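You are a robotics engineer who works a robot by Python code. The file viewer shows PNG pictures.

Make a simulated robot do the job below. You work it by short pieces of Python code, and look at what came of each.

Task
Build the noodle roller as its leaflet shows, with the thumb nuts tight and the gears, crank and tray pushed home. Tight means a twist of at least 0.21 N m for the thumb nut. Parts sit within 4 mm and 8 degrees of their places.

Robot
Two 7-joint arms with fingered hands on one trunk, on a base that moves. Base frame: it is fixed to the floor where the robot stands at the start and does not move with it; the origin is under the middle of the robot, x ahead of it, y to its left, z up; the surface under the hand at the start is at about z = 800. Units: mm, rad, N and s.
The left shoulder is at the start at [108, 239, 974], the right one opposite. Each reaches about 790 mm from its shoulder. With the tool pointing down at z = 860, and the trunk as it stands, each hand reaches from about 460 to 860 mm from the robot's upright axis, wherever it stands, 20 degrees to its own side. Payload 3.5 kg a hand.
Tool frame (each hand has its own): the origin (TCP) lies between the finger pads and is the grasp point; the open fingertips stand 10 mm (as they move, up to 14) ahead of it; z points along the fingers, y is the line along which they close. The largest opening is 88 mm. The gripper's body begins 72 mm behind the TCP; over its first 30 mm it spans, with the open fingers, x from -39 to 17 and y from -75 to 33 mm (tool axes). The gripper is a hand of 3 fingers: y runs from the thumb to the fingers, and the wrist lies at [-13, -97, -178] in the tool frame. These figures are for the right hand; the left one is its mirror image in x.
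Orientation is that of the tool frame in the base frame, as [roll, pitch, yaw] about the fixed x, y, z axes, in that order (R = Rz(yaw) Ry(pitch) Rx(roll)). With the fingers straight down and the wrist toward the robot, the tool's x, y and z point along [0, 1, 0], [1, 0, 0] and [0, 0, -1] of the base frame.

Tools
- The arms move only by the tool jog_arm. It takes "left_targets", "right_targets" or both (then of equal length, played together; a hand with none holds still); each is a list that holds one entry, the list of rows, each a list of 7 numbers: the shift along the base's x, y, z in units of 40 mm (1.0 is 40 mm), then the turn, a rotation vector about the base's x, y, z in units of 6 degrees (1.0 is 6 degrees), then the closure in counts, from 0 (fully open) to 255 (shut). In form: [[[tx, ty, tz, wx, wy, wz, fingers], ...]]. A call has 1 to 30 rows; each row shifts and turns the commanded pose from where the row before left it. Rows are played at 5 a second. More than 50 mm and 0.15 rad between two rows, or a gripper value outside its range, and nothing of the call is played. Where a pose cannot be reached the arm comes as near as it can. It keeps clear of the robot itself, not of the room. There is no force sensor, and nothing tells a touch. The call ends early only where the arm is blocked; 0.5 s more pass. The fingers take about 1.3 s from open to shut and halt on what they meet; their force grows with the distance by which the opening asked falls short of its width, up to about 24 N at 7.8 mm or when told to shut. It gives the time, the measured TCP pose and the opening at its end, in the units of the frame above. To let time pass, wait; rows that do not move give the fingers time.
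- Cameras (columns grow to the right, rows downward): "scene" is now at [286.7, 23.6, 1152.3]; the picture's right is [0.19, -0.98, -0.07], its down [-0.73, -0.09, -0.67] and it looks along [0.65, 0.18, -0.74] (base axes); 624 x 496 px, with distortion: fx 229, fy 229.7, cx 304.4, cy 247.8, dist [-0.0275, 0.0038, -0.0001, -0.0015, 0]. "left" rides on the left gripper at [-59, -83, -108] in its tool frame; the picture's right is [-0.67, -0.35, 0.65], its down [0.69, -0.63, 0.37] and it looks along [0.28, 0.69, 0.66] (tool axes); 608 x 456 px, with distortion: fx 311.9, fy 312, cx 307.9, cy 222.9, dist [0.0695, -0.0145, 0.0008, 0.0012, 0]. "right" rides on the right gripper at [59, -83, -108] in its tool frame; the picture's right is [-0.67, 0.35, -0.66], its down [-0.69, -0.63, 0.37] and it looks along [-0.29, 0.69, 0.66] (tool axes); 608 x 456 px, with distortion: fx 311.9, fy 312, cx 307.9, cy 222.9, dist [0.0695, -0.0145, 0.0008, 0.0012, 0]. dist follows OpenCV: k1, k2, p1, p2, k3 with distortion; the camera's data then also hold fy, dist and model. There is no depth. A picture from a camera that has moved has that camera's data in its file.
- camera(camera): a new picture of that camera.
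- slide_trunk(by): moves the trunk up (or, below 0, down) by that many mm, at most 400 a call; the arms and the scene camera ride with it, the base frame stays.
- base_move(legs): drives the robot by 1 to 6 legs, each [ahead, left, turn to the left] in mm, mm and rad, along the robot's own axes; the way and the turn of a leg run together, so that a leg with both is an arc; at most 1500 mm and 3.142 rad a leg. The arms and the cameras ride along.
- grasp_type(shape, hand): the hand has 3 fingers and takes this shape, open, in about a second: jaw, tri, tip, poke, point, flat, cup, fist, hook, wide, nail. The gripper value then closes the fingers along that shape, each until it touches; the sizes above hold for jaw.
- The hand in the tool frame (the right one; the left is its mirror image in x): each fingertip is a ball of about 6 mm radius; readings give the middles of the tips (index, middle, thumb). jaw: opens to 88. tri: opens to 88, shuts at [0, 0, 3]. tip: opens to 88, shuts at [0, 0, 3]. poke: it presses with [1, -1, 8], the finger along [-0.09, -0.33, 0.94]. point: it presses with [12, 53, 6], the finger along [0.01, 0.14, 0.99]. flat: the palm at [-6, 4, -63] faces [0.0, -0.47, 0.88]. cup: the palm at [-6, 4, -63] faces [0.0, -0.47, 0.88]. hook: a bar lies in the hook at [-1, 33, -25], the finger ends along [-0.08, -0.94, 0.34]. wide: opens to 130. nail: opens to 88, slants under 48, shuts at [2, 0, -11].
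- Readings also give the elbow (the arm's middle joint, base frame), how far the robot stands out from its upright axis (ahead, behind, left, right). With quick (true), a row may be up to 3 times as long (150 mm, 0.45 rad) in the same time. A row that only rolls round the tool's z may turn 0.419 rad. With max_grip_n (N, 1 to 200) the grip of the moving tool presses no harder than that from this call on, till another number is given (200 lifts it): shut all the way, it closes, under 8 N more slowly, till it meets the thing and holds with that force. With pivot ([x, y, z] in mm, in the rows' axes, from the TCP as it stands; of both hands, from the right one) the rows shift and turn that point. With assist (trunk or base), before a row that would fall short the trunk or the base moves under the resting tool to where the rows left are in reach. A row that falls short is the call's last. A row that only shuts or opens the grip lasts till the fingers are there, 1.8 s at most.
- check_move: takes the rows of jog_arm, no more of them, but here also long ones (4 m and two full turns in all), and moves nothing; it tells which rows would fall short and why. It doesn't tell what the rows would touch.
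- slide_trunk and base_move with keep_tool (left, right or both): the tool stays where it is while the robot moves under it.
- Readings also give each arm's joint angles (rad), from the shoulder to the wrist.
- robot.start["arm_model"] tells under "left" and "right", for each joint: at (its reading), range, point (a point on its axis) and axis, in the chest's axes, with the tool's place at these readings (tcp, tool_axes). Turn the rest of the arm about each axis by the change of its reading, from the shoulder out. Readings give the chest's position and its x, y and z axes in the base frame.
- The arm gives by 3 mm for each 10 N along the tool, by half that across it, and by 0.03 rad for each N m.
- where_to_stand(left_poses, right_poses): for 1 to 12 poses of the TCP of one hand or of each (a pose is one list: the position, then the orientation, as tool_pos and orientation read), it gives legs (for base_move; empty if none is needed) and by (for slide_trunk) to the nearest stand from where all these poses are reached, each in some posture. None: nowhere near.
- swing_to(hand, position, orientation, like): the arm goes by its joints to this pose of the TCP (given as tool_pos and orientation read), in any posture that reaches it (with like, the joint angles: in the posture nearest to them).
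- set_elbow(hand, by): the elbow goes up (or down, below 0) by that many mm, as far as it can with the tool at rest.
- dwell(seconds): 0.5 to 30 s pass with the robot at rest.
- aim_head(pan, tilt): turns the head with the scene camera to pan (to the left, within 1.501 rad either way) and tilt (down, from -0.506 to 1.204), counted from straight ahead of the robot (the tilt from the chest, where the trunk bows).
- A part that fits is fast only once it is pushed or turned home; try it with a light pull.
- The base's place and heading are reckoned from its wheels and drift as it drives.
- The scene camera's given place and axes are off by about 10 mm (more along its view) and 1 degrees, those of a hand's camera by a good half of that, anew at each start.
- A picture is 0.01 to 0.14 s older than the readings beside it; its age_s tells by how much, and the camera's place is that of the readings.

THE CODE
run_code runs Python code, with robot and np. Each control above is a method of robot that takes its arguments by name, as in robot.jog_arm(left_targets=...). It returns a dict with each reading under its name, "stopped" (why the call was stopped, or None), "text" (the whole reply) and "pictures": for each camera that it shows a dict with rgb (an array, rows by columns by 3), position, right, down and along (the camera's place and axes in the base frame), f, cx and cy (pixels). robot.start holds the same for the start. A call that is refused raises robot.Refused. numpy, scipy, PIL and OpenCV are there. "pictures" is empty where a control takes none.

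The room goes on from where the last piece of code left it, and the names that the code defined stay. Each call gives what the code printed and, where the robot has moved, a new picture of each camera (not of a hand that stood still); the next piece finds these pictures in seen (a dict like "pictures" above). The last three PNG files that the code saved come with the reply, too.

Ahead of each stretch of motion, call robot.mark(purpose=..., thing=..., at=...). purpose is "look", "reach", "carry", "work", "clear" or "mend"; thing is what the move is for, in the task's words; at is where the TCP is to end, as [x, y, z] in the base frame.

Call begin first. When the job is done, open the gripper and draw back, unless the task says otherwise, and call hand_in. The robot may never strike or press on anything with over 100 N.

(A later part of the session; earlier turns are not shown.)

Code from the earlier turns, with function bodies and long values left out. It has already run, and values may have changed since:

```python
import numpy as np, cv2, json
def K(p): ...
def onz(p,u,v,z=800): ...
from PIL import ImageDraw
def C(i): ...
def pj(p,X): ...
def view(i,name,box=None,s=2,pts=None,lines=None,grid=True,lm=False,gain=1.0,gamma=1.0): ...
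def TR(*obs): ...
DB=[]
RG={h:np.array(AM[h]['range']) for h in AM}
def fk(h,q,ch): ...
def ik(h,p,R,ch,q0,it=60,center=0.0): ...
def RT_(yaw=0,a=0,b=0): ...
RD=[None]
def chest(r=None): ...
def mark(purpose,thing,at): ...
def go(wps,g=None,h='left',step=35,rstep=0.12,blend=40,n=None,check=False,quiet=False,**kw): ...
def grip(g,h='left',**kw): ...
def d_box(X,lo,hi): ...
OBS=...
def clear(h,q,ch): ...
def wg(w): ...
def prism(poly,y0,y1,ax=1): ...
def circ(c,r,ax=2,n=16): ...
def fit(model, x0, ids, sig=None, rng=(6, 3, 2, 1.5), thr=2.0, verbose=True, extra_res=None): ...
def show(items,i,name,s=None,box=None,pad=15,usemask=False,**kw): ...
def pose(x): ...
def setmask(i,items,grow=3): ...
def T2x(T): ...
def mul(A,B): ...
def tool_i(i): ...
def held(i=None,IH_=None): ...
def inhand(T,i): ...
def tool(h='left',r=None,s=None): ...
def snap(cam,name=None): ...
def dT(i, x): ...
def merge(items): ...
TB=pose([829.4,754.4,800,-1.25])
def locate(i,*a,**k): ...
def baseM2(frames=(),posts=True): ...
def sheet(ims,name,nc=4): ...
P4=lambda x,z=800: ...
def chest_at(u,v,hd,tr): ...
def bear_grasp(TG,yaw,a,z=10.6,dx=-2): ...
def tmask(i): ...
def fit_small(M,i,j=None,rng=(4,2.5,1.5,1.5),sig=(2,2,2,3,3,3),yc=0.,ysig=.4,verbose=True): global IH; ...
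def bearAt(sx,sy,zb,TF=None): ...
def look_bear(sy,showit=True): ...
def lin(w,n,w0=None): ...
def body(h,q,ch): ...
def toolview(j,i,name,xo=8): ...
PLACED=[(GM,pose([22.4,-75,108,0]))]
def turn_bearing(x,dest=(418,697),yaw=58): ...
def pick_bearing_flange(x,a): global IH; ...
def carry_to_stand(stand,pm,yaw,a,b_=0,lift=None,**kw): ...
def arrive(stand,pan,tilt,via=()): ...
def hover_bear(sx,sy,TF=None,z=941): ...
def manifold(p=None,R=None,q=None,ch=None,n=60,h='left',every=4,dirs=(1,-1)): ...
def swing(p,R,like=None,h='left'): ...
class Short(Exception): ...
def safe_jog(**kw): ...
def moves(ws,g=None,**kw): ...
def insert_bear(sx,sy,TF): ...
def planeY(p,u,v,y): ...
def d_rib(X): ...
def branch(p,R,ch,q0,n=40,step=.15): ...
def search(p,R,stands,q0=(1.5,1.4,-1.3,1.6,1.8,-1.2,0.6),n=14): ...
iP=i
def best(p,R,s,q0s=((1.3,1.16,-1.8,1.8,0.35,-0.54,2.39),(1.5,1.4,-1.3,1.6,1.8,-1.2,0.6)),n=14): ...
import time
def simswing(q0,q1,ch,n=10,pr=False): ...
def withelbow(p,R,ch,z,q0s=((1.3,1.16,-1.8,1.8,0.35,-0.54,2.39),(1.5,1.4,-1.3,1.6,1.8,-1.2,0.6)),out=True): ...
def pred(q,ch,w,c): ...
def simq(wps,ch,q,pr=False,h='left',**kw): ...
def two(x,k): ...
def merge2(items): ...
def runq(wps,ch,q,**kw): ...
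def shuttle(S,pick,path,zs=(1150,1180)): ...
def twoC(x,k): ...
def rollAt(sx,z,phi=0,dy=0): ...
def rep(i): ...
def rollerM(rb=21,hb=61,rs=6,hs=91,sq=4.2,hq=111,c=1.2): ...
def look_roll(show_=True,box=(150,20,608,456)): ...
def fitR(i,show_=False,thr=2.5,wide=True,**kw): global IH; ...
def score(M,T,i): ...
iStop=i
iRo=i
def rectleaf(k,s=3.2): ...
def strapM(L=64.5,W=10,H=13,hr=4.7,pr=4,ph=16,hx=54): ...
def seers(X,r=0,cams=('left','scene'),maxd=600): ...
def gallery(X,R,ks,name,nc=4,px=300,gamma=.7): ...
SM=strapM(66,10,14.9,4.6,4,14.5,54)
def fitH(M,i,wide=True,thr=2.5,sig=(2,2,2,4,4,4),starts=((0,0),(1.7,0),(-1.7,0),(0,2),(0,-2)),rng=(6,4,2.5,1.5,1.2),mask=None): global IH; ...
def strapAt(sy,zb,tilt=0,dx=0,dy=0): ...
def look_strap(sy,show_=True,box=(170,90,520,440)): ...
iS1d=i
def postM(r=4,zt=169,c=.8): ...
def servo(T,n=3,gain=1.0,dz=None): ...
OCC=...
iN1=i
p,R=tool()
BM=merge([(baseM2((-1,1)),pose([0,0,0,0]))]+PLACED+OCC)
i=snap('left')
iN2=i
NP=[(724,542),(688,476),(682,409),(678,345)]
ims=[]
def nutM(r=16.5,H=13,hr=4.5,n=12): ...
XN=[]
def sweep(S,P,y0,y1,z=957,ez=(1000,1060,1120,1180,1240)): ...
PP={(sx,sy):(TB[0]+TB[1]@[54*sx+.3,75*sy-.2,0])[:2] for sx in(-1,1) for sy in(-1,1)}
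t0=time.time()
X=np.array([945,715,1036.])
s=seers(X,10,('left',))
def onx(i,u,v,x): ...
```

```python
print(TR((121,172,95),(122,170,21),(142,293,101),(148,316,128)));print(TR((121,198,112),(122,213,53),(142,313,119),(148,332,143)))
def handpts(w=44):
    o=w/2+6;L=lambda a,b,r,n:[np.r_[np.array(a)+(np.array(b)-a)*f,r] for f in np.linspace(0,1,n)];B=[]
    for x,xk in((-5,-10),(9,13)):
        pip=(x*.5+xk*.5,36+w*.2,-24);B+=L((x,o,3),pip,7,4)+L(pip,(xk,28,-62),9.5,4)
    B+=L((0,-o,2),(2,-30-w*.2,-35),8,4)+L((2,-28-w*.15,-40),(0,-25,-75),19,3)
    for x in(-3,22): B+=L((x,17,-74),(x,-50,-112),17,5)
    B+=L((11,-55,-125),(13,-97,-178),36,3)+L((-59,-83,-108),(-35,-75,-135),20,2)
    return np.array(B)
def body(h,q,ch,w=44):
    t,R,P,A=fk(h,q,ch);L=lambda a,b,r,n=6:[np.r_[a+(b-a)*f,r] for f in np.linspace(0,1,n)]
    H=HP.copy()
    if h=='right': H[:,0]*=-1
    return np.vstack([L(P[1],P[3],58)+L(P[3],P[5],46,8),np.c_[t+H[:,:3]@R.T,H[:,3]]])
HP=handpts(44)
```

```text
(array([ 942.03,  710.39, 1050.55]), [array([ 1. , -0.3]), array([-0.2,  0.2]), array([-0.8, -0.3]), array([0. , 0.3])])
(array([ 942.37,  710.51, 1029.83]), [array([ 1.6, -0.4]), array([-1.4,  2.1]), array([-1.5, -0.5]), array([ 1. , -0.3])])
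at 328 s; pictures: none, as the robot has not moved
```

```python
OBS['sill']=lambda X:d_box(X,[942,-260,1029],[1100,711,1051])
OBS['asm']=lambda X:np.minimum(d_box(X,[762,668,800],[896,840,947]),999)
ch=chest();q0=np.array(RD[0]['left_joint angles']);p,R=tool()
qa=simq([(p+[0,0,48],R)],ch,q0)
for n_,x in enumerate(XN):
    for yaw in (-92,-110,-70):
        print('nut',n_,yaw);w=(np.array([x[0],x[1],811.]),RT_(yaw))
        qb=simq([(np.array([770,600,990.]),RT_(yaw)),(w[0]+[10,10,70],w[1]),w],ch,qa)
    if n_==1: break
w=(np.array([*XN[0][:2],811.]),RT_(-92));qb=simq([(np.array([770,600,990.]),RT_(-92)),(w[0]+[10,10,70],w[1]),w],ch,qa)
P=np.array([*PP[-1,-1],985.])
qc=simq([(w[0]+[0,0,60],w[1]),(np.array([750,620,990.]),RT_(-50)),(P,RT_(-10)),(P,RT_(40))],ch,qb,pr=True)
qd=simq([(P-[0,0,25],RT_(40)),(P-[0,0,25],RT_(-40)),(P-[0,0,25],RT_(-120))],ch,qc,pr=True)
qe=simq([(P-[0,0,25],RT_(-40)),(P-[0,0,25],RT_(40))],ch,qd)
```

```text
err 0.0 margin 0.47 j5 {'asm': 0} end [-0.37  1.09  0.9   1.31  2.4  -2.07 -0.57] elb [ 565.  812. 1107.]
nut 0 -92
  err 0.0 margin 0.47 j5 {'leaf': 29, 'table': -1, 'guard': -17, 'asm': 10} end [-0.25  0.53  0.59  1.72  1.74 -1.73 -0.61] elb [475. 751. 971.]
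nut 0 -110
  err 0.0 margin 0.41 j5 {'leaf': 31, 'table': -1, 'guard': -3, 'asm': 11} end [-0.19  0.61  0.55  1.6   1.92 -1.93 -0.78] elb [504. 743. 980.]
nut 0 -70
  err 0.0 margin 0.49 j5 {'leaf': 19, 'table': -1, 'guard': -29, 'rib': 49, 'asm': 34} end [-0.33  0.45  0.59  1.86  1.47 -1.49 -0.33] elb [442. 758. 965.]
nut 1 -92
  err 0.0 margin 0.48 j5 {'leaf': -9, 'table': -1, 'guard': -14, 'rib': 22, 'asm': 35} end [-0.23  0.49  0.43  1.87  1.59 -1.64 -0.45] elb [468. 736. 960.]
nut 1 -110
  err 0.0 margin 0.41 j5 {'leaf': -1, 'table': -1, 'guard': 1, 'rib': 52, 'asm': 35} end [-0.16  0.56  0.41  1.75  1.79 -1.83 -0.64] elb [496. 727. 966.]
nut 1 -70
  err 0.0 margin 0.40 j4 {'leaf': -22, 'table': -1, 'guard': -26, 'rib': 4, 'asm': 35} end [-0.3   0.42  0.4   1.99  1.28 -1.43 -0.13] elb [438. 745. 956.]
  err 0.0 margin 0.47 j5 {'leaf': 29, 'table': -1, 'guard': -17, 'asm': 10} end [-0.25  0.53  0.59  1.72  1.74 -1.73 -0.61] elb [475. 751. 971.]
     [722. 542. 818.] [-0.26  0.55  0.59  1.74  1.76 -1.73 -0.59] [477. 754. 974.] {'leaf': 29, 'wall': 190, 'sill': 160, 'table': 6, 'guard': -17, 'rib': 88, 'asm': 16, 'gears': 125}
     [724. 547. 874.] [-0.31  0.64  0.64  1.86  1.85 -1.76 -0.4 ] [488. 778. 996.] {'leaf': 34, 'wall': 193, 'sill': 160, 'table': 62, 'guard': -7, 'rib': 101, 'asm': 52, 'gears': 128}
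     [732. 570. 914.] [-0.4   0.67  0.75  1.96  1.83 -1.72 -0.19] [ 481.  800. 1012.] {'leaf': 43, 'wall': 200, 'sill': 172, 'table': 102, 'guard': 8, 'rib': 109, 'asm': 55, 'gears': 141}
     [741. 595. 952.] [-0.47  0.71  0.86  2.05  1.8  -1.69  0.05] [ 475.  820. 1030.] {'leaf': 39, 'wall': 189, 'sill': 157, 'table': 140, 'guard': 26, 'rib': 118, 'asm': 50, 'gears': 158}
     [750. 619. 983.] [-0.54  0.74  0.95  2.1   1.74 -1.67  0.29] [ 470.  836. 1047.] {'leaf': 43, 'wall': 178, 'sill': 147, 'table': 171, 'guard': 45, 'rib': 126, 'asm': 45, 'gears': 175}
     [758. 641. 988.] [-0.57  0.72  0.98  2.13  1.61 -1.67  0.5 ] [ 461.  841. 1049.] {'leaf': 50, 'wall': 165, 'sill': 133, 'table': 176, 'guard': 48, 'rib': 129, 'asm': 40, 'gears': 181}
     [766. 661. 987.] [-0.58  0.7   0.99  2.15  1.48 -1.68  0.72] [ 455.  842. 1048.] {'leaf': 59, 'wall': 154, 'sill': 122, 'table': 175, 'guard': 48, 'rib': 135, 'asm': 31, 'gears': 184}
     [773. 678. 985.] [-0.59  0.7   0.97  2.17  1.36 -1.74  0.97] [ 454.  842. 1048.] {'leaf': 72, 'wall': 147, 'sill': 115, 'table': 173, 'guard': 48, 'rib': 143, 'asm': 28, 'gears': 184}
     [774. 680. 985.] [-0.58  0.73  0.92  2.2   1.27 -1.87  1.3 ] [ 463.  841. 1050.] {'leaf': 67, 'wall': 146, 'sill': 115, 'table': 173, 'guard': 49, 'rib': 148, 'asm': 28, 'gears': 181}
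     [774. 680. 985.] [-0.55  0.78  0.86  2.22  1.26 -2.06  1.67] [ 478.  838. 1054.] {'leaf': 55, 'wall': 146, 'sill': 115, 'table': 173, 'guard': 52, 'rib': 148, 'asm': 28, 'gears': 177}
     [774. 680. 985.] [-0.51  0.84  0.79  2.2   1.33 -2.29  2.06] [ 497.  833. 1061.] {'leaf': 49, 'wall': 149, 'sill': 118, 'table': 173, 'guard': 58, 'rib': 138, 'asm': 28, 'gears': 174}
  err 0.0 margin 0.30 j4 {'leaf': 29, 'table': 6, 'guard': -17, 'asm': 16} end [-0.5   0.9   0.74  2.18  1.44 -2.45  2.34] elb [ 511.  831. 1070.]
     [774. 680. 978.] [-0.49  0.88  0.73  2.18  1.4  -2.43  2.32] [ 508.  829. 1064.] {'leaf': 44, 'wall': 152, 'sill': 122, 'table': 166, 'guard': 61, 'rib': 130, 'asm': 21, 'gears': 173}
     [774. 680. 960.] [-0.53  0.81  0.73  2.18  1.21 -2.16  1.98] [ 487.  834. 1054.] {'leaf': 36, 'wall': 149, 'sill': 124, 'table': 148, 'guard': 51, 'rib': 127, 'asm': 3, 'gears': 172}
     [774. 680. 960.] [-0.6   0.77  0.79  2.19  1.15 -1.91  1.62] [ 468.  844. 1058.] {'leaf': 47, 'wall': 146, 'sill': 121, 'table': 148, 'guard': 58, 'rib': 138, 'asm': 3, 'gears': 185}
     [774. 680. 960.] [-0.65  0.75  0.84  2.17  1.18 -1.69  1.27] [ 454.  852. 1062.] {'leaf': 60, 'wall': 146, 'sill': 121, 'table': 148, 'guard': 64, 'rib': 141, 'asm': 3, 'gears': 180}
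     [774. 680. 960.] [-0.68  0.73  0.89  2.13  1.27 -1.53  0.92] [ 445.  858. 1067.] {'leaf': 69, 'wall': 145, 'sill': 120, 'table': 148, 'guard': 70, 'rib': 140, 'asm': 3, 'gears': 175}
     [774. 680. 960.] [-0.7   0.74  0.92  2.06  1.43 -1.43  0.58] [ 443.  861. 1072.] {'leaf': 64, 'wall': 146, 'sill': 121, 'table': 148, 'guard': 77, 'rib': 147, 'asm': 3, 'gears': 171}
     [774. 680. 960.] [-0.7   0.76  0.95  1.98  1.62 -1.41  0.26] [ 448.  863. 1077.] {'leaf': 70, 'wall': 149, 'sill': 124, 'table': 148, 'guard': 81, 'rib': 162, 'asm': 3, 'gears': 168}
     [774. 680. 960.] [-0.69  0.79  0.95  1.88  1.82 -1.45 -0.03] [ 458.  862. 1081.] {'leaf': 87, 'wall': 155, 'sill': 123, 'table': 148, 'guard': 85, 'rib': 182, 'asm': 4, 'gears': 166}
     [774. 680. 960.] [-0.66  0.84  0.95  1.78  2.01 -1.55 -0.27] [ 474.  859. 1086.] {'leaf': 108, 'wall': 157, 'sill': 124, 'table': 148, 'guard': 88, 'rib': 205, 'asm': 3, 'gears': 166}
     [774. 680. 960.] [-0.63  0.9   0.93  1.67  2.18 -1.69 -0.47] [ 492.  854. 1093.] {'leaf': 132, 'wall': 159, 'sill': 126, 'table': 148, 'guard': 93, 'rib': 207, 'asm': 3, 'gears': 167}
     [774. 680. 960.] [-0.59  0.97  0.88  1.57  2.34 -1.83 -0.64] [ 513.  848. 1102.] {'leaf': 136, 'wall': 140, 'sill': 125, 'table': 148, 'guard': 100, 'rib': 198, 'asm': 3, 'gears': 169}
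     [774. 680. 960.] [-0.56  1.05  0.82  1.47  2.48 -1.99 -0.78] [ 533.  840. 1113.] {'leaf': 127, 'wall': 118, 'sill': 113, 'table': 148, 'guard': 111, 'rib': 191, 'asm': 3, 'gears': 173}
     [774. 680. 960.] [-0.51  1.13  0.74  1.39  2.61 -2.14 -0.9 ] [ 553.  831. 1124.] {'leaf': 119, 'wall': 98, 'sill': 101, 'table': 148, 'guard': 125, 'rib': 185, 'asm': 3, 'gears': 177}
  err 0.1 margin 0.24 j5 {'leaf': 32, 'guard': 50, 'asm': 3} end [-0.51  1.14  0.73  1.38  2.62 -2.16 -0.91] elb [ 555.  829. 1126.]
  err 0.1 margin 0.26 j5 {'leaf': 38, 'guard': 69, 'asm': 3} end [-0.54  0.9   0.67  2.16  1.31 -2.3   2.29] elb [ 505.  836. 1072.]
at 328 s; pictures: none, as the robot has not moved
```

```python
OBS['asm']=lambda X:np.minimum(d_box(X,[762,668,800],[896,840,947]),np.minimum(d_box(X,[762,664,800],[896,696,970]),d_box(X,[762,813,800],[900,846,970])))
def allpost(w,ch,n=16,step=.12):
    B=[]
    for q0_ in ((0.9,1.3,-.55,1.4,2.0,-1.5,.3),(-.3,1.1,.6,1.6,1.8,-1.5,.3),(1.3,1.3,-1.6,1.7,1.8,-.9,.5)):
        for a in branch(*w,ch,q0_,n,step):
            if not any(np.abs(a[0]-b[0]).max()<.07 for b in B): B.append(a)
    return B
def minc(q,ch,skip=('table','asm','gears')): return min(v for k,v in clear('left',q,ch).items() if k not in skip)
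for n_,x in enumerate(XN):
    for yaw in (-92,-60):
        w=(np.array([x[0],x[1],811.]),RT_(yaw));B=[(a,minc(a[0],ch)) for a in allpost(w,ch) if a[2]>.25];B=[b for b in B if b[1]>35]
        print('nut',n_,yaw,len(B))
        for a,c in sorted(B,key=lambda b:b[0][1][2])[::max(1,len(B)//4)]: print('      ',a[0],a[1].round(),'%.2f'%a[2],c)
```

```text
nut 0 -92 12
       [-0.41  0.86  0.32  1.71  1.85 -1.25 -0.71] [ 514.  809. 1042.] 0.74 38
       [-0.47  1.04  0.17  1.7   1.94 -1.01 -0.79] [ 539.  821. 1085.] 0.69 58
       [-0.49  1.27 -0.02  1.7   2.12 -0.73 -0.95] [ 573.  819. 1139.] 0.66 61
       [-0.43  1.48 -0.27  1.7   2.44 -0.51 -1.24] [ 604.  800. 1185.] 0.42 65
nut 0 -60 0
nut 1 -92 0
nut 1 -60 0
nut 2 -92 27
       [ 0.25  1.49 -0.91  1.87  1.56 -0.32 -0.26] [ 652.  725. 1172.] 0.65 37
       [ 0.67  1.56 -1.45  1.88  1.54 -0.1  -0.24] [ 670.  693. 1207.] 0.63 46
       [ 0.88  1.56 -1.71  1.88  1.13 -0.01  0.16] [ 676.  677. 1221.] 0.63 46
       [ 0.89  1.56 -1.73  1.88  0.62 -0.    0.67] [ 676.  676. 1222.] 0.63 46
       [ 0.9   1.56 -1.73  1.88  0.11 -0.    1.18] [ 676.  676. 1222.] 0.63 46
nut 2 -60 0
nut 3 -92 21
       [ 0.48  1.35 -1.02  1.8   1.38 -0.44  0.02] [ 666.  680. 1146.] 0.71 39
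       [ 0.79  1.41 -1.44  1.81  1.24 -0.24  0.18] [ 680.  653. 1183.] 0.70 44
       [ 1.04  1.41 -1.78  1.81  0.81 -0.11  0.64] [ 687.  628. 1207.] 0.70 44
       [ 1.12  1.4  -1.88  1.81  0.4  -0.08  1.07] [ 689.  620. 1214.] 0.69 44
       [ 1.17  1.39 -1.95  1.81 -0.01 -0.08  1.49] [ 689.  613. 1219.] 0.61 44
nut 3 -60 0
at 328 s; pictures: none, as the robot has not moved
```

```python
wN=(np.array([*XN[0][:2],811.5]),RT_(-92));hN=(wN[0]+[0,0,62],wN[1])
via=(np.array([800,625,1000.]),R)
qa=simq([(p+[0,0,48],R),via],ch,q0)
for z in (1110,1140):
    a=withelbow(*hN,ch,z,q0s=((-.47,1.04,.17,1.7,1.94,-1.01,-.79),));print(a,simswing(qa,a[0],ch,pr=False))
    qb=simq([wN],ch,a[0])
    qc=simq([(wN[0]+[0,0,60],wN[1]),(np.array([745,600,990.]),RT_(-60)),(P,RT_(-10)),(P,RT_(40))],ch,qb)
    qd=simq([(P-[0,0,25],RT_(40)),(P-[0,0,25],RT_(-40)),(P-[0,0,25],RT_(-120))],ch,qc)
    qe=simq([(P-[0,0,25],RT_(-40)),(P-[0,0,25],RT_(40))],ch,qd)
```

```text
err 0.0 margin 0.48 j5 {'asm': -1} end [-0.38  1.04  0.86  1.56  2.34 -1.97 -0.43] elb [ 555.  814. 1095.]
(array([-0.55,  1.08,  0.36,  1.84,  1.98, -1.14, -0.63]), array([ 536.98,  835.02, 1107.59]), np.float64(0.5993236044429489), 40) {'leaf': 56, 'wall': 113, 'sill': 106, 'table': 62, 'guard': 96, 'rib': 101, 'asm': 19, 'gears': 189}
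  err 0.0 margin 0.61 j1 {'leaf': 54, 'table': 0, 'guard': 65, 'asm': -6} end [-0.45  0.97  0.23  1.7   1.9  -1.11 -0.75] elb [ 529.  818. 1068.]
  err 0.0 margin 0.07 j1 {'leaf': 41, 'table': 7, 'asm': -2} end [-1.05  1.34  0.79  2.15  1.42 -1.83  2.46] elb [ 537.  860. 1231.]
  err 0.1 margin 0.02 j1 {'leaf': 64, 'asm': -7} end [-0.69  1.29  0.62  1.36  2.7  -1.88 -1.15] elb [ 561.  840. 1177.]
  err 0.1 margin 0.02 j1 {'leaf': 64, 'asm': -7} end [-0.95  1.3   0.66  2.14  1.34 -1.83  2.46] elb [ 538.  860. 1209.]
(array([-0.61,  1.2 ,  0.3 ,  1.83,  2.04, -0.98, -0.7 ]), array([ 551.56,  837.41, 1140.13]), np.float64(0.5425017429198488), 40) {'leaf': 62, 'wall': 113, 'sill': 106, 'table': 62, 'guard': 96, 'rib': 101, 'asm': 22, 'gears': 189}
  err 0.0 margin 0.56 j1 {'leaf': 57, 'table': 0, 'asm': -6} end [-0.48  1.09  0.14  1.7   1.97 -0.95 -0.81] elb [ 546.  823. 1097.]
  err 0.0 margin 0.02 j1 {'leaf': 41, 'table': 7, 'asm': -2} end [-1.1   1.36  0.81  2.15  1.41 -1.79  2.46] elb [ 539.  858. 1241.]
  err 0.1 margin 0.02 j1 {'leaf': 64, 'asm': -7} end [-0.69  1.29  0.62  1.36  2.7  -1.88 -1.15] elb [ 561.  840. 1177.]
  err 0.1 margin 0.02 j1 {'leaf': 64, 'asm': -7} end [-0.95  1.3   0.66  2.14  1.34 -1.83  2.46] elb [ 538.  860. 1209.]
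at 328 s; pictures: none, as the robot has not moved
```

```python
OBS['asm']=lambda X:np.min([d_box(X,[762,668,800],[896,840,947])]+[d_box(X,[P_[0]-r,P_[1]-r,940],[P_[0]+r,P_[1]+r,z]) for P_,r,z in [(P_,NUTON.get(k,4),968) for k,P_ in PP.items()]+[((828,679),4,962),((831,829),4,962)]],axis=0)
NUTON={}
wN=(np.array([*XN[0][:2],811.5]),RT_(-72));hN=(wN[0]+[0,0,62],wN[1])
for z in (1125,1150):
    a=withelbow(*hN,ch,z,q0s=((-.47,1.04,.17,1.7,1.94,-1.01,-.79),));print(a,simswing(qa,a[0],ch,pr=False))
    qb=simq([wN],ch,a[0])
    qc=simq([(wN[0]+[0,0,60],wN[1]),(np.array([750,590,1010.]),RT_(-45))],ch,qb)
    wT=(np.array([*PP[-1,-1],995.]),RT_(35));qq=ik('left',*wT,ch,[-0.56,0.92,0.74,2.18,1.4,-2.35,2.3])[0];print(qq,simswing(qc,qq,ch,pr=True))
qd=simq([(P-[0,0,7],RT_(35)),(P-[0,0,10],RT_(-40)),(P-[0,0,12],RT_(-120))],ch,qq)
for k in range(3): qd=simq([(P-[0,0,25],RT_(-40)),(P-[0,0,25],RT_(35)),(P-[0,0,25],RT_(-40)),(P-[0,0,25],RT_(-120))],ch,qd)
```

```text
(array([-0.66,  1.09,  0.36,  1.97,  1.64, -0.88, -0.2 ]), array([ 523.56,  849.7 , 1121.28]), np.float64(0.49280424247259647), 38) {'leaf': 38, 'wall': 113, 'sill': 106, 'table': 62, 'guard': 96, 'rib': 66, 'asm': 33, 'gears': 189}
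  err 0.0 margin 0.50 j1 {'leaf': 37, 'table': 0, 'rib': 52, 'asm': 31} end [-0.55  0.98  0.21  1.83  1.57 -0.83 -0.33] elb [ 516.  834. 1081.]
  err 0.1 margin 0.14 j1 {'leaf': 31, 'table': 7, 'rib': 54, 'asm': 35} end [-1.02  1.15  0.92  2.16  1.63 -1.05  0.48] elb [ 499.  881. 1201.]
   [ 750.  590. 1010.] [-45.   0.  -0.] [ 499.  881. 1201.] {'leaf': 56, 'wall': 176, 'sill': 143, 'table': 198, 'guard': 202, 'rib': 111, 'asm': 79, 'gears': 261}
   [ 748.  600. 1004.] [-38.  -1.   3.] [ 498.  880. 1189.] {'leaf': 58, 'wall': 174, 'sill': 141, 'table': 190, 'guard': 192, 'rib': 112, 'asm': 74, 'gears': 252}
   [747. 609. 999.] [-30.  -2.   6.] [ 498.  879. 1178.] {'leaf': 61, 'wall': 172, 'sill': 140, 'table': 183, 'guard': 181, 'rib': 114, 'asm': 70, 'gears': 244}
   [747. 619. 994.] [-23.  -2.   8.] [ 498.  876. 1166.] {'leaf': 66, 'wall': 170, 'sill': 138, 'table': 178, 'guard': 169, 'rib': 118, 'asm': 56, 'gears': 237}
   [748. 628. 991.] [-15.  -1.  10.] [ 499.  874. 1154.] {'leaf': 71, 'wall': 168, 'sill': 137, 'table': 174, 'guard': 157, 'rib': 124, 'asm': 42, 'gears': 231}
   [750. 637. 988.] [-6.  0. 10.] [ 500.  870. 1143.] {'leaf': 78, 'wall': 166, 'sill': 135, 'table': 171, 'guard': 145, 'rib': 131, 'asm': 28, 'gears': 226}
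   [754. 646. 987.] [ 2.  1. 10.] [ 501.  866. 1131.] {'leaf': 84, 'wall': 164, 'sill': 133, 'table': 170, 'guard': 133, 'rib': 139, 'asm': 16, 'gears': 221}
   [758. 655. 987.] [10.  2.  8.] [ 502.  861. 1120.] {'leaf': 78, 'wall': 159, 'sill': 129, 'table': 171, 'guard': 120, 'rib': 149, 'asm': 8, 'gears': 214}
   [763. 664. 988.] [19.  2.  6.] [ 504.  855. 1108.] {'leaf': 72, 'wall': 156, 'sill': 125, 'table': 173, 'guard': 108, 'rib': 150, 'asm': 9, 'gears': 208}
   [768. 672. 991.] [27.  1.  3.] [ 506.  849. 1097.] {'leaf': 67, 'wall': 153, 'sill': 121, 'table': 177, 'guard': 96, 'rib': 147, 'asm': 16, 'gears': 204}
   [774. 680. 995.] [35. -0.  0.] [ 508.  842. 1086.] {'leaf': 61, 'wall': 150, 'sill': 118, 'table': 183, 'guard': 84, 'rib': 145, 'asm': 26, 'gears': 193}
[-0.56  0.93  0.79  2.2   1.42 -2.33  2.22] {'leaf': 56, 'wall': 150, 'sill': 118, 'table': 170, 'guard': 84, 'rib': 111, 'asm': 8, 'gears': 193}
(array([-0.7 ,  1.18,  0.32,  1.97,  1.65, -0.77, -0.21]), array([ 535.6 ,  850.36, 1145.38]), np.float64(0.4488288234048273), 41) {'leaf': 41, 'wall': 113, 'sill': 105, 'table': 62, 'guard': 96, 'rib': 66, 'asm': 35, 'gears': 189}
  err 0.0 margin 0.46 j1 {'leaf': 40, 'table': 0, 'rib': 52, 'asm': 31} end [-0.57  1.07  0.15  1.83  1.58 -0.72 -0.33] elb [ 530.  837. 1102.]
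  err 0.1 margin 0.05 j1 {'leaf': 31, 'table': 7, 'rib': 54, 'asm': 35} end [-1.1   1.19  0.94  2.15  1.62 -0.96  0.47] elb [ 501.  881. 1222.]
   [ 750.  590. 1010.] [-45.   0.  -0.] [ 501.  881. 1222.] {'leaf': 56, 'wall': 176, 'sill': 143, 'table': 198, 'guard': 219, 'rib': 111, 'asm': 79, 'gears': 261}
   [ 748.  600. 1004.] [-38.  -1.   3.] [ 500.  881. 1209.] {'leaf': 59, 'wall': 174, 'sill': 141, 'table': 191, 'guard': 208, 'rib': 112, 'asm': 74, 'gears': 251}
   [747. 611. 999.] [-30.  -2.   6.] [ 499.  881. 1195.] {'leaf': 62, 'wall': 172, 'sill': 140, 'table': 184, 'guard': 197, 'rib': 115, 'asm': 69, 'gears': 243}
   [747. 620. 995.] [-23.  -1.   8.] [ 499.  879. 1182.] {'leaf': 66, 'wall': 170, 'sill': 138, 'table': 179, 'guard': 185, 'rib': 119, 'asm': 55, 'gears': 236}
   [748. 630. 992.] [-15.  -1.  10.] [ 499.  877. 1168.] {'leaf': 71, 'wall': 168, 'sill': 137, 'table': 175, 'guard': 171, 'rib': 124, 'asm': 40, 'gears': 230}
   [750. 639. 989.] [-6.  0. 10.] [ 499.  873. 1154.] {'leaf': 79, 'wall': 166, 'sill': 135, 'table': 172, 'guard': 157, 'rib': 131, 'asm': 27, 'gears': 224}
   [754. 648. 988.] [ 2.  1. 10.] [ 500.  869. 1140.] {'leaf': 87, 'wall': 163, 'sill': 133, 'table': 171, 'guard': 142, 'rib': 140, 'asm': 15, 'gears': 220}
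   [758. 657. 987.] [10.  2.  8.] [ 502.  864. 1126.] {'leaf': 81, 'wall': 159, 'sill': 129, 'table': 171, 'guard': 127, 'rib': 150, 'asm': 8, 'gears': 213}
   [763. 665. 988.] [19.  2.  6.] [ 503.  858. 1113.] {'leaf': 74, 'wall': 156, 'sill': 124, 'table': 173, 'guard': 113, 'rib': 151, 'asm': 10, 'gears': 207}
   [768. 673. 991.] [27.  1.  3.] [ 506.  850. 1099.] {'leaf': 68, 'wall': 153, 'sill': 121, 'table': 177, 'guard': 98, 'rib': 148, 'asm': 16, 'gears': 204}
   [774. 680. 995.] [35. -0.  0.] [ 508.  842. 1086.] {'leaf': 61, 'wall': 150, 'sill': 118, 'table': 183, 'guard': 84, 'rib': 145, 'asm': 26, 'gears': 193}
[-0.56  0.93  0.79  2.2   1.42 -2.33  2.22] {'leaf': 56, 'wall': 150, 'sill': 118, 'table': 171, 'guard': 84, 'rib': 111, 'asm': 8, 'gears': 193}
  err 0.1 margin 0.21 j5 {'leaf': 48, 'guard': 64, 'asm': 15} end [-0.5   1.13  0.77  1.39  2.65 -2.23 -0.84] elb [ 556.  828. 1125.]
  err 0.1 margin 0.23 j5 {'leaf': 32, 'guard': 39, 'asm': 3} end [-0.49  1.12  0.74  1.38  2.62 -2.19 -0.9 ] elb [ 555.  828. 1122.]
  err 0.1 margin 0.24 j5 {'leaf': 37, 'guard': 57, 'asm': 3} end [-0.51  1.14  0.73  1.38  2.62 -2.15 -0.92] elb [ 556.  830. 1128.]
  err 0.1 margin 0.23 j5 {'leaf': 42, 'asm': 3} end [-0.53  1.16  0.71  1.37  2.63 -2.11 -0.95] elb [ 556.  832. 1134.]
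at 328 s; pictures: none, as the robot has not moved
```

```python
NM=nutM(15.5,13,4.1)
go([(p+[0,0,48],R),(np.array([800,625,1000.]),RT_(-88))],g=wg(48),step=32,blend=20)
mark("reach","thumb nut",wN[0])
a=withelbow(*hN,chest(),1128,q0s=((-.47,1.04,.17,1.7,1.94,-1.01,-.79),));cl=simswing(np.array(RD[0]['left_joint angles']),a[0],chest());print(cl);assert min(cl.values())>25
swing(*hN,like=a[0])
def fitnut(i,x0,z=800):
    best_=None
    for y0 in (0,10,20):
        x=fit(lambda x,k:(NM,pose([x[0],x[1],z,x[2]])),[x0[0],x0[1],x0[2]+y0],[i],sig=[3,3,10],rng=(6,4,2,1.5),verbose=False);s=score(NM,pose([x[0],x[1],z,x[2]]),i)
        if best_ is None or s>best_[0]: best_=(s,x)
    print('nut',best_);return best_[1]
i=snap('left');iN3=i;xn=fitnut(i,XN[0]);show([(NM,P4(xn))],i,'a.png',s=8,pad=20)
```

```text
left tcp [ 798.84  624.17 1000.4 ] ang [-88.05  -0.23  -0.03] w 46.3 q [-0.412, 1.028, 0.888, 1.609, 2.295, -1.93, -0.356] elb [ 554.  818. 1095.] rob [169.58 480.81 -54.48] tr [-292.0, 163.0] t 329.1  
{'leaf': 39, 'wall': 122, 'sill': 106, 'table': 62, 'guard': 94, 'rib': 66, 'asm': 34, 'gears': 190}
left tcp [723.23 541.97 874.3 ] ang [-71.89  -0.    -0.15] w 46.9 q [-0.703, 1.141, 0.349, 1.977, 1.642, -0.803, -0.208] elb [ 534.  851. 1140.] rob [169.58 480.81 -54.48] tr [-292.0, 163.0] t 331.3  
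nut (6.550796985626221, array([724.11, 544.26,   2.48]))
at 331 s; pictures: scene, left, a.png
```

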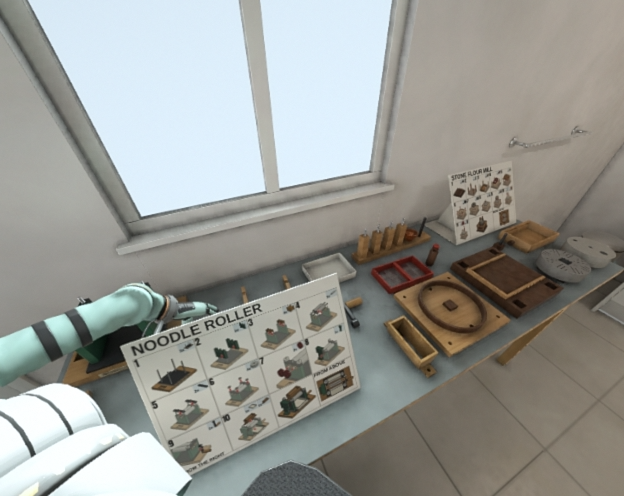

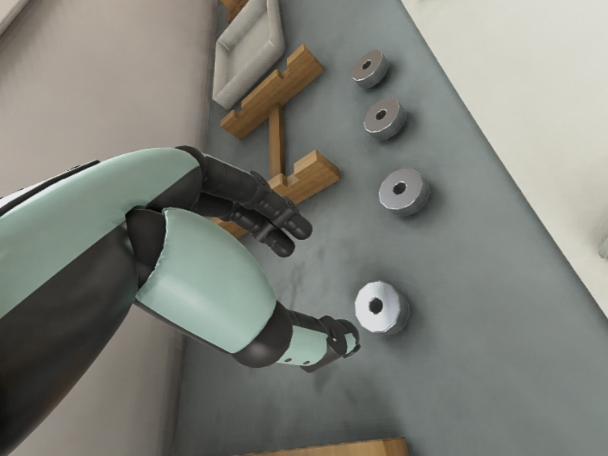

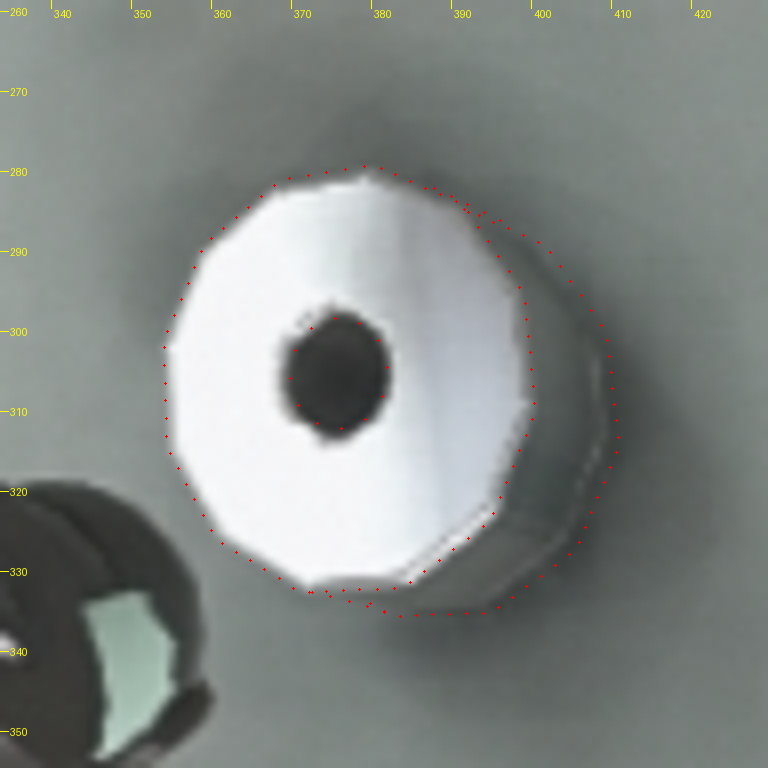

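```python
ks=[iN3,116,42];PN=[xn,XN[3],XN[0]]
def mod(x,k): n=ks.index(k);return nutM(*x[:3]),P4(x[3+3*n:6+3*n])
x=fit(mod,np.r_[15.3,12.5,4.4,np.concatenate(PN)],ks,sig=[1,2,.5]+[2,2,4]*3,rng=(3,2,1.5,1.2));NM=nutM(*x[:3]);NH=x[1];xn=x[3:6]
R=RT_(-72);w=(np.array([xn[0],xn[1],811.])-R[:,0]*1.3+R[:,1]*1.2,R)
go([(w[0]+[0,0,26],R),(w[0]+[0,0,5],R),w],step=16,blend=8)
i=snap('left');DB[i]['mask']=tmask(i);xn=fitnut(i,xn);IH=inhand(P4(xn),i);print(IH[0]);show([(NM,held(i))],i,'a.png',s=7,pad=30)
```

```text
fit [ 15.3   11.36   4.31 724.83 543.82   3.43 676.5  346.3   23.56 723.03 540.79   4.91] n [77, 71, 74] med 0.22 sd [0.07 0.24 0.11 0.14 0.11 1.58 0.13 0.12 1.75 0.12 0.27 2.14]
left tcp [722.43 540.1  810.4 ] ang [-71.89  -0.    -0.15] w 47.1 q [-0.569, 1.04, 0.171, 1.838, 1.569, -0.744, -0.333] elb [ 527.  835. 1094.] rob [169.58 480.81 -54.48] tr [-292.0, 163.0] t 332.7  
nut (7.5391058921813965, array([726.05, 543.33,  32.67]))
[ 2.29 -0.64 10.08]
at 333 s; pictures: scene, left, a.png
```

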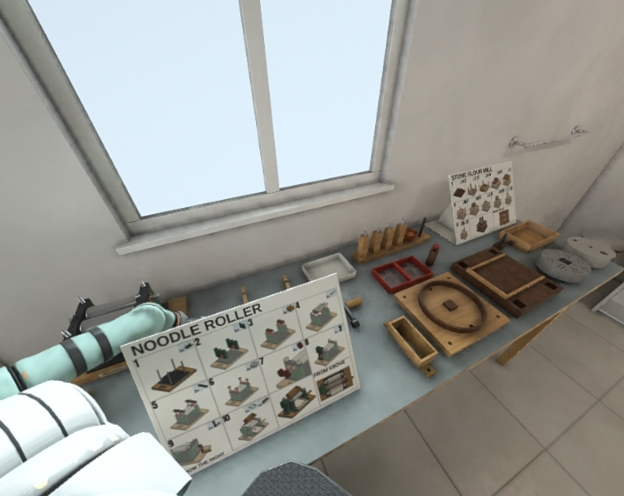

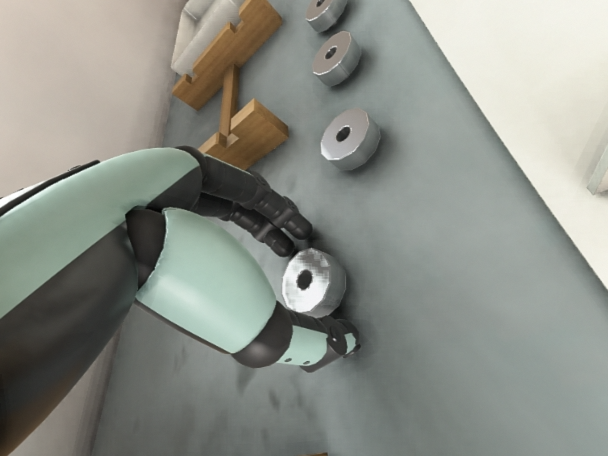

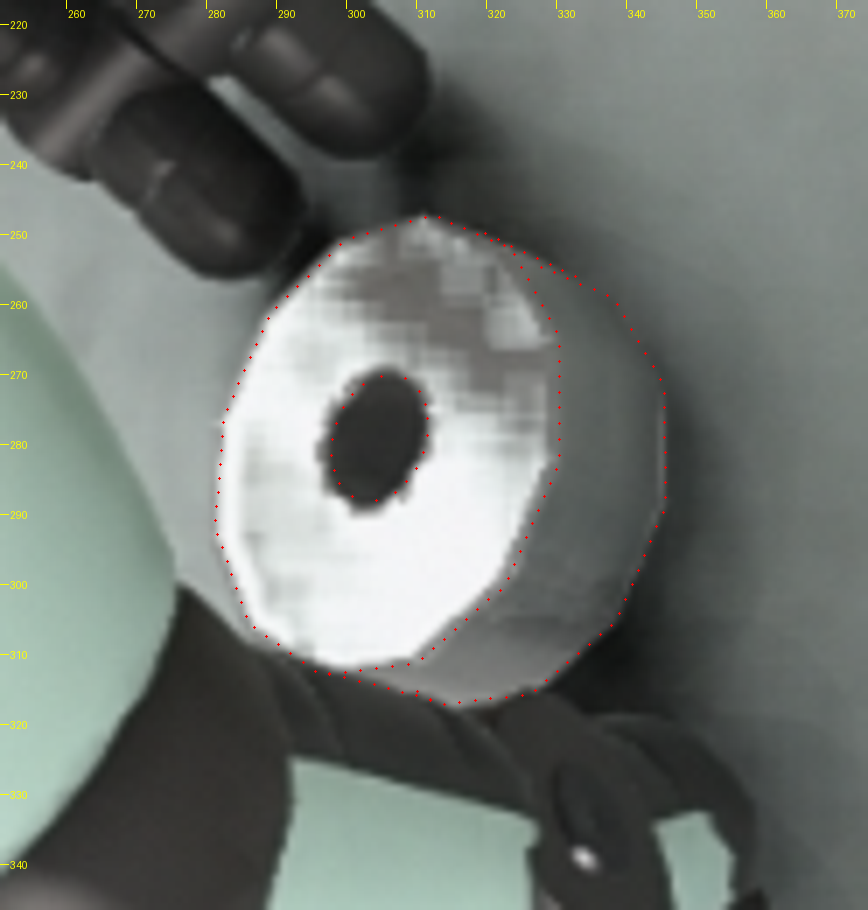

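```python
def nutM(r=15.4,H=12,hr=4.6,c=.5,n=12):
    t=np.arange(n+1)*2*np.pi/n;ring=lambda r,z:[np.array([[r*np.cos(a),r*np.sin(a),z],[r*np.cos(b),r*np.sin(b),z]]) for a,b in zip(t[:-1],t[1:])]
    return dict(E=ring(r-c,H)+ring(r,c)+circ([0,0,H],hr,2,12),cyl=[([0,0,c],[0,0,H-c],r*.985)],box=[])
x=fit(lambda x,k:(nutM(*x[3:6]),P4(x[:3])),np.r_[xn,15.4,12,4.6],[i],sig=[2,2,3,.3,1,.3],rng=(2,1.5,1.2));NM=nutM(*x[3:6]);NH=x[4];IH=inhand(P4(x[:3]),i);print(IH[0])
grip(255,max_grip_n=9);print(RD[0]['left_fingertips'])
def fitN(i,wide=True): fitH(NM,i,wide=wide,sig=(1.5,1.5,1.5,8,3,3),starts=((0,0),(10,0),(-10,0)),rng=(4,2.5,1.5,1.2),mask=tmask(i));print('  tilt in hand',np.degrees(IH[1][:2,2]))
i=snap('left');fitN(i);show([(NM,held(i))],i,'b.png',s=7,pad=30)
p,R=tool();mark("carry","thumb nut",[*PP[-1,-1],975])
go([(p+[0,0,60],R),(np.array([746,585,985.]),RT_(-50))],step=32,blend=25)
wT=(np.array([*PP[-1,-1],1006.]),RT_(35));qq=ik('left',*wT,chest(),[-0.62,0.98,0.78,2.2,1.42,-2.28,2.25])[0];cl=simswing(np.array(RD[0]['left_joint angles']),qq,chest());print(qq,cl);assert min(cl.values())>15
swing(*wT,like=qq)
NMASK=dict(box=[([-14,-14,0],[14,14,12])])
def look_nut(k,show_=True,fit_=True):
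    i=snap('left')
    if fit_: fitN(i)
    DB[i].pop('mask',None);setmask(i,[(NMASK,held(i))],3);locate(i,BM,rng=(5,3,2,1.5,1.5))
    T=held(i);print('nut vs post',T[0]-[*PP[k],0],'tilt',np.degrees(T[1][:2,2]),'phase %.1f'%(T2x(T)[3]%30),'d',DB[i]['d'][:3])
    if show_: show([(NM,held(i)),(BM,TB)]+[(postM(3.85,167.2),(np.array([*PP[k],800.]),np.eye(3)))],i,'a.png',box=(200,150,500,420),s=3.6,gamma=.7)
    return i
i=look_nut((-1,-1))
```

```text
fit [725.76 543.62  32.53  15.26  12.3    4.71] n [77] med 0.17 sd [0.14 0.1  1.32 0.09 0.18 0.12]
[ 2.11 -1.01 10.08]
left tcp [721.44 541.22 810.4 ] ang [-71.95   0.06   0.03] w 34.6 q [-0.571, 1.042, 0.171, 1.84, 1.567, -0.745, -0.33] elb [ 525.  834. 1098.] rob [169.58 480.81 -54.48] tr [-292.0, 163.0] t 333.4  
[[-4.7, 21.2, 2.7], [8.6, 21.9, 3.6], [0.1, -25.5, 3.3]]
score [8.03, 7.93, 7.77] dx [-0.19 -0.72 -0.07 -0.34  1.18 -0.55] IH [ 2.1  -0.26 10.15]
  tilt in hand [ 1.06 -0.73]
left tcp [746.6  586.36 986.1 ] ang [-50.35  -0.17   0.15] w 22.4 q [-0.883, 1.058, 0.838, 2.142, 1.653, -1.127, 0.332] elb [ 494.  874. 1161.] rob [169.58 480.81 -54.48] tr [-292.0, 163.0] t 335.8  
[-0.63  1.    0.82  2.2   1.48 -2.3   2.26] {'leaf': 39, 'wall': 150, 'sill': 117, 'table': 160, 'guard': 107, 'rib': 104, 'asm': 9, 'gears': 209}
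Traceback (most recent call last):
  File "code196", line 10, in <module>
    wT=(np.array([*PP[-1,-1],1006.]),RT_(35));qq=ik('left',*wT,chest(),[-0.62,0.98,0.78,2.2,1.42,-2.28,2.25])[0];cl=simswing(np.array(RD[0]['left_joint angles']),qq,chest());print(qq,cl);assert min(cl.values())>15
                                                                                                                                                                                                  ^^^^^^^^^^^^^^^^^^^
AssertionError
at 336 s; pictures: scene, left, b.png
```

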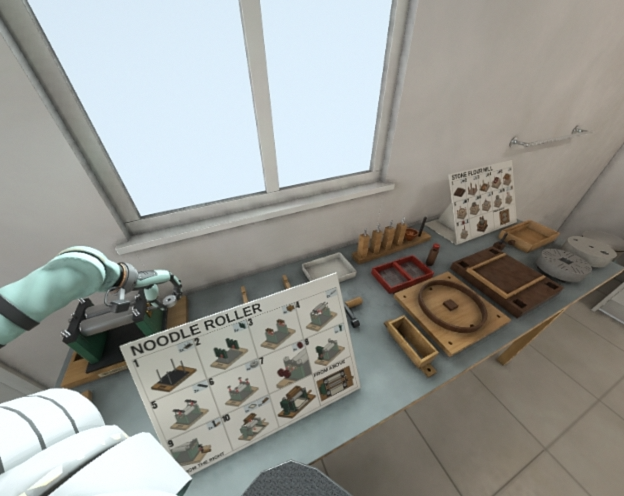

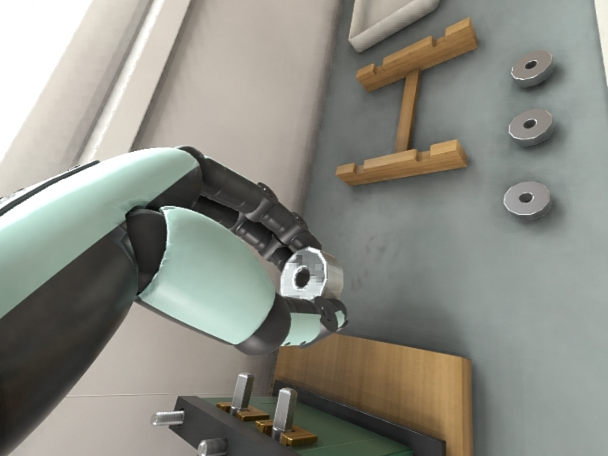

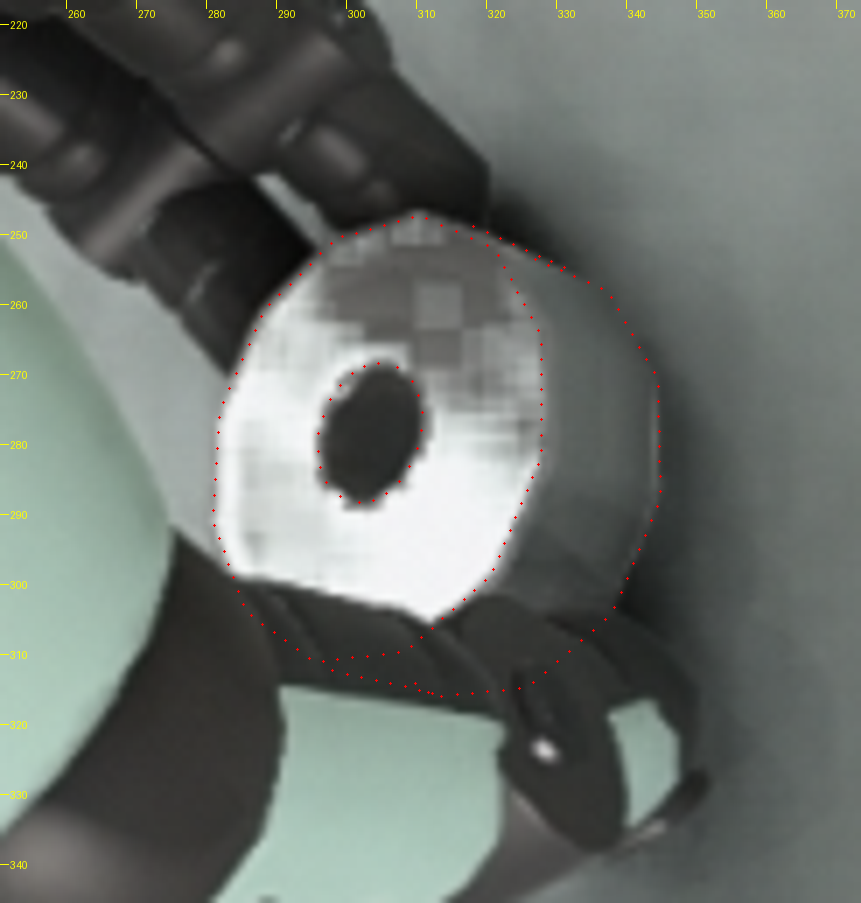

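```python
i=snap('left');iN4=i;fitN(i);print(RD[0]['left_fingertips'])
wT=(np.array([*PP[-1,-1],1018.]),RT_(35));qq=ik('left',*wT,chest(),[-0.62,0.98,0.78,2.2,1.42,-2.28,2.25])[0];cl=simswing(np.array(RD[0]['left_joint angles']),qq,chest());print(qq,cl);assert min(cl.values())>15
swing(*wT,like=qq)
NMASK=dict(box=[([-14,-14,0],[14,14,12])])
def look_nut(k,show_=True,fit_=True):
    i=snap('left')
    if fit_: fitN(i)
    DB[i].pop('mask',None);setmask(i,[(NMASK,held(i))],3);locate(i,BM,rng=(5,3,2,1.5,1.5))
    T=held(i);print('nut vs post',T[0]-[*PP[k],0],'tilt',np.degrees(T[1][:2,2]),'phase %.1f'%(T2x(T)[3]%30),'d',DB[i]['d'][:3])
    if show_: show([(NM,held(i)),(BM,TB)]+[(postM(3.85,167.2),(np.array([*PP[k],800.]),np.eye(3)))],i,'a.png',box=(200,150,500,420),s=3.6,gamma=.7)
    return i
i=look_nut((-1,-1))
```

```text
score [9.11, 9.32, 8.76] dx [ 0.37 -0.8   0.3   4.56 -0.94  0.55] IH [2.66 0.42 9.85]
  tilt in hand [0.35 0.09]
[[-4.8, 15.0, 2.8], [9.6, 15.8, 3.2], [0.1, -20.5, 2.9]]
[-0.64  1.02  0.85  2.21  1.54 -2.33  2.28] {'leaf': 39, 'wall': 150, 'sill': 117, 'table': 164, 'guard': 115, 'rib': 104, 'asm': 15, 'gears': 216}
Traceback (most recent call last):
  File "code197", line 2, in <module>
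    wT=(np.array([*PP[-1,-1],1018.]),RT_(35));qq=ik('left',*wT,chest(),[-0.62,0.98,0.78,2.2,1.42,-2.28,2.25])[0];cl=simswing(np.array(RD[0]['left_joint angles']),qq,chest());print(qq,cl);assert min(cl.values())>15
                                                                                                                                                                                                  ^^^^^^^^^^^^^^^^^^^
AssertionError
at 336 s; pictures: none, as the robot has not moved
```

```python
swing(*wT,like=qq)
NMASK=dict(box=[([-14,-14,0],[14,14,12])])
def look_nut(k,show_=True,fit_=True):
    i=snap('left')
    if fit_: fitN(i)
    DB[i].pop('mask',None);setmask(i,[(NMASK,held(i))],3);locate(i,BM,rng=(5,3,2,1.5,1.5))
    T=held(i);print('nut vs post',T[0]-[*PP[k],0],'tilt',np.degrees(T[1][:2,2]),'phase %.1f'%(T2x(T)[3]%30),'d',DB[i]['d'][:3])
    if show_: show([(NM,held(i)),(BM,TB)]+[(postM(3.85,167.2),(np.array([*PP[k],800.]),np.eye(3)))],i,'a.png',box=(200,150,500,420),s=3.6,gamma=.7)
    return i
i=look_nut((-1,-1))
```

```text
left tcp [ 773.02  680.05 1017.2 ] ang [35.08 -0.06 -0.26] w 22.1 q [-0.689, 1.04, 0.859, 2.217, 1.517, -2.272, 2.278] elb [ 514.  855. 1127.] rob [169.58 480.81 -54.48] tr [-292.0, 163.0] t 337.8  
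score [6.68, 6.18, 6.65] dx [ 0.27 -0.44  0.1  -2.83  0.58 -1.12] IH [3.05 0.75 9.75]
  tilt in hand [ 0.6  -1.15]
fit [-0.34 -0.02  0.67 -0.07 -0.09 -0.11] n [708] med 0.29 sd [0.15 0.17 0.22 0.03 0.04 0.03]
nut vs post [  -0.77    4.04 1008.58] tilt [-1.6  -0.32] phase 21.2 d [-0.34 -0.02  0.67]
at 338 s; pictures: scene, left, a.png
```

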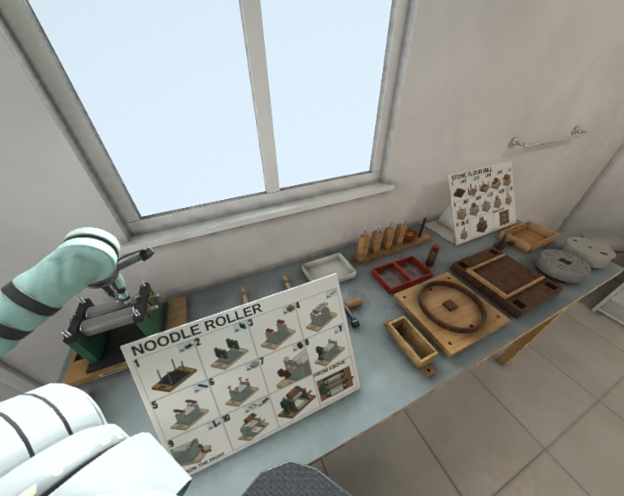

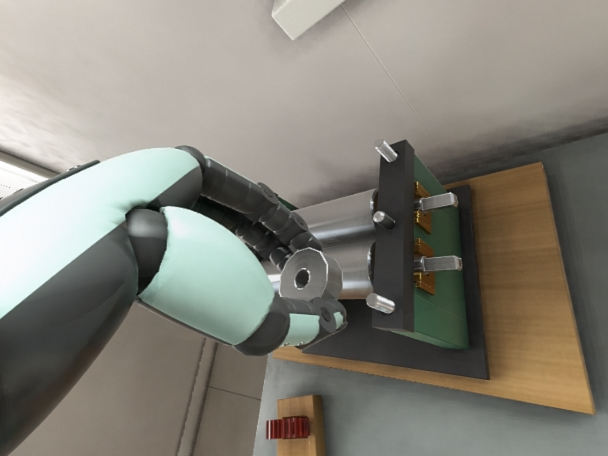

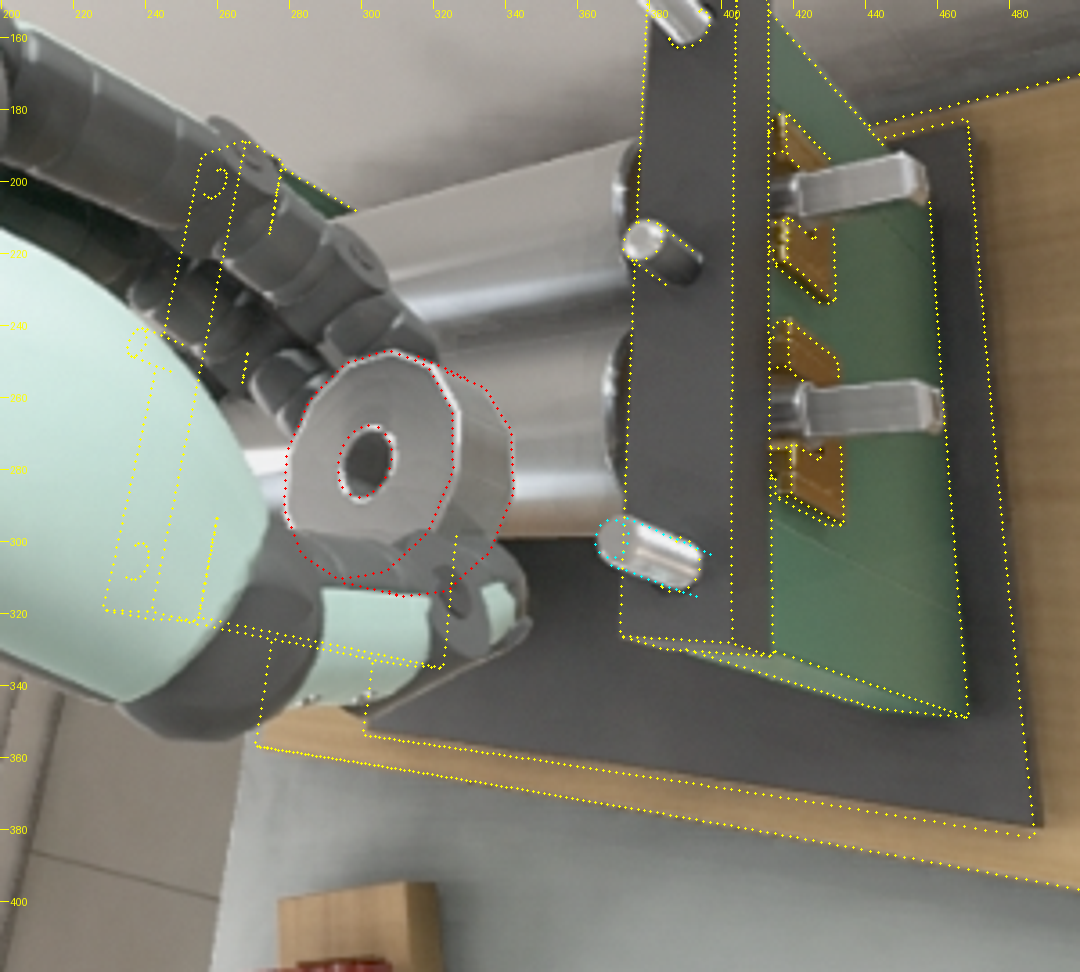

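```python
def showtips(i,items,box,s=7,gamma=.6):
    im=show(items,i,None,box=box,s=s,gamma=gamma);dr=ImageDraw.Draw(im);t,R=tool_i(i);p=C(i)
    for tp in DB[i]['rd']['left_fingertips']:
        X=t+R@np.array(tp);u=pj(p,X[None])[0];r=p['f']*6/np.linalg.norm(X-p['position'])*s;a,b=(u[0]-box[0]+.5)*s,(u[1]-box[1]+.5)*s;dr.ellipse([a-r,b-r,a+r,b+r],outline='cyan')
    return im
iN5=i;print(iN3,iN4,iN5)
sheet([showtips(k,[(NM,held(k))],(255,205,365,355),5) for k in (iN3+1,iN4,iN5)],'a.png',3)
```

```text
170 173 174
at 338 s; pictures: a.png
```

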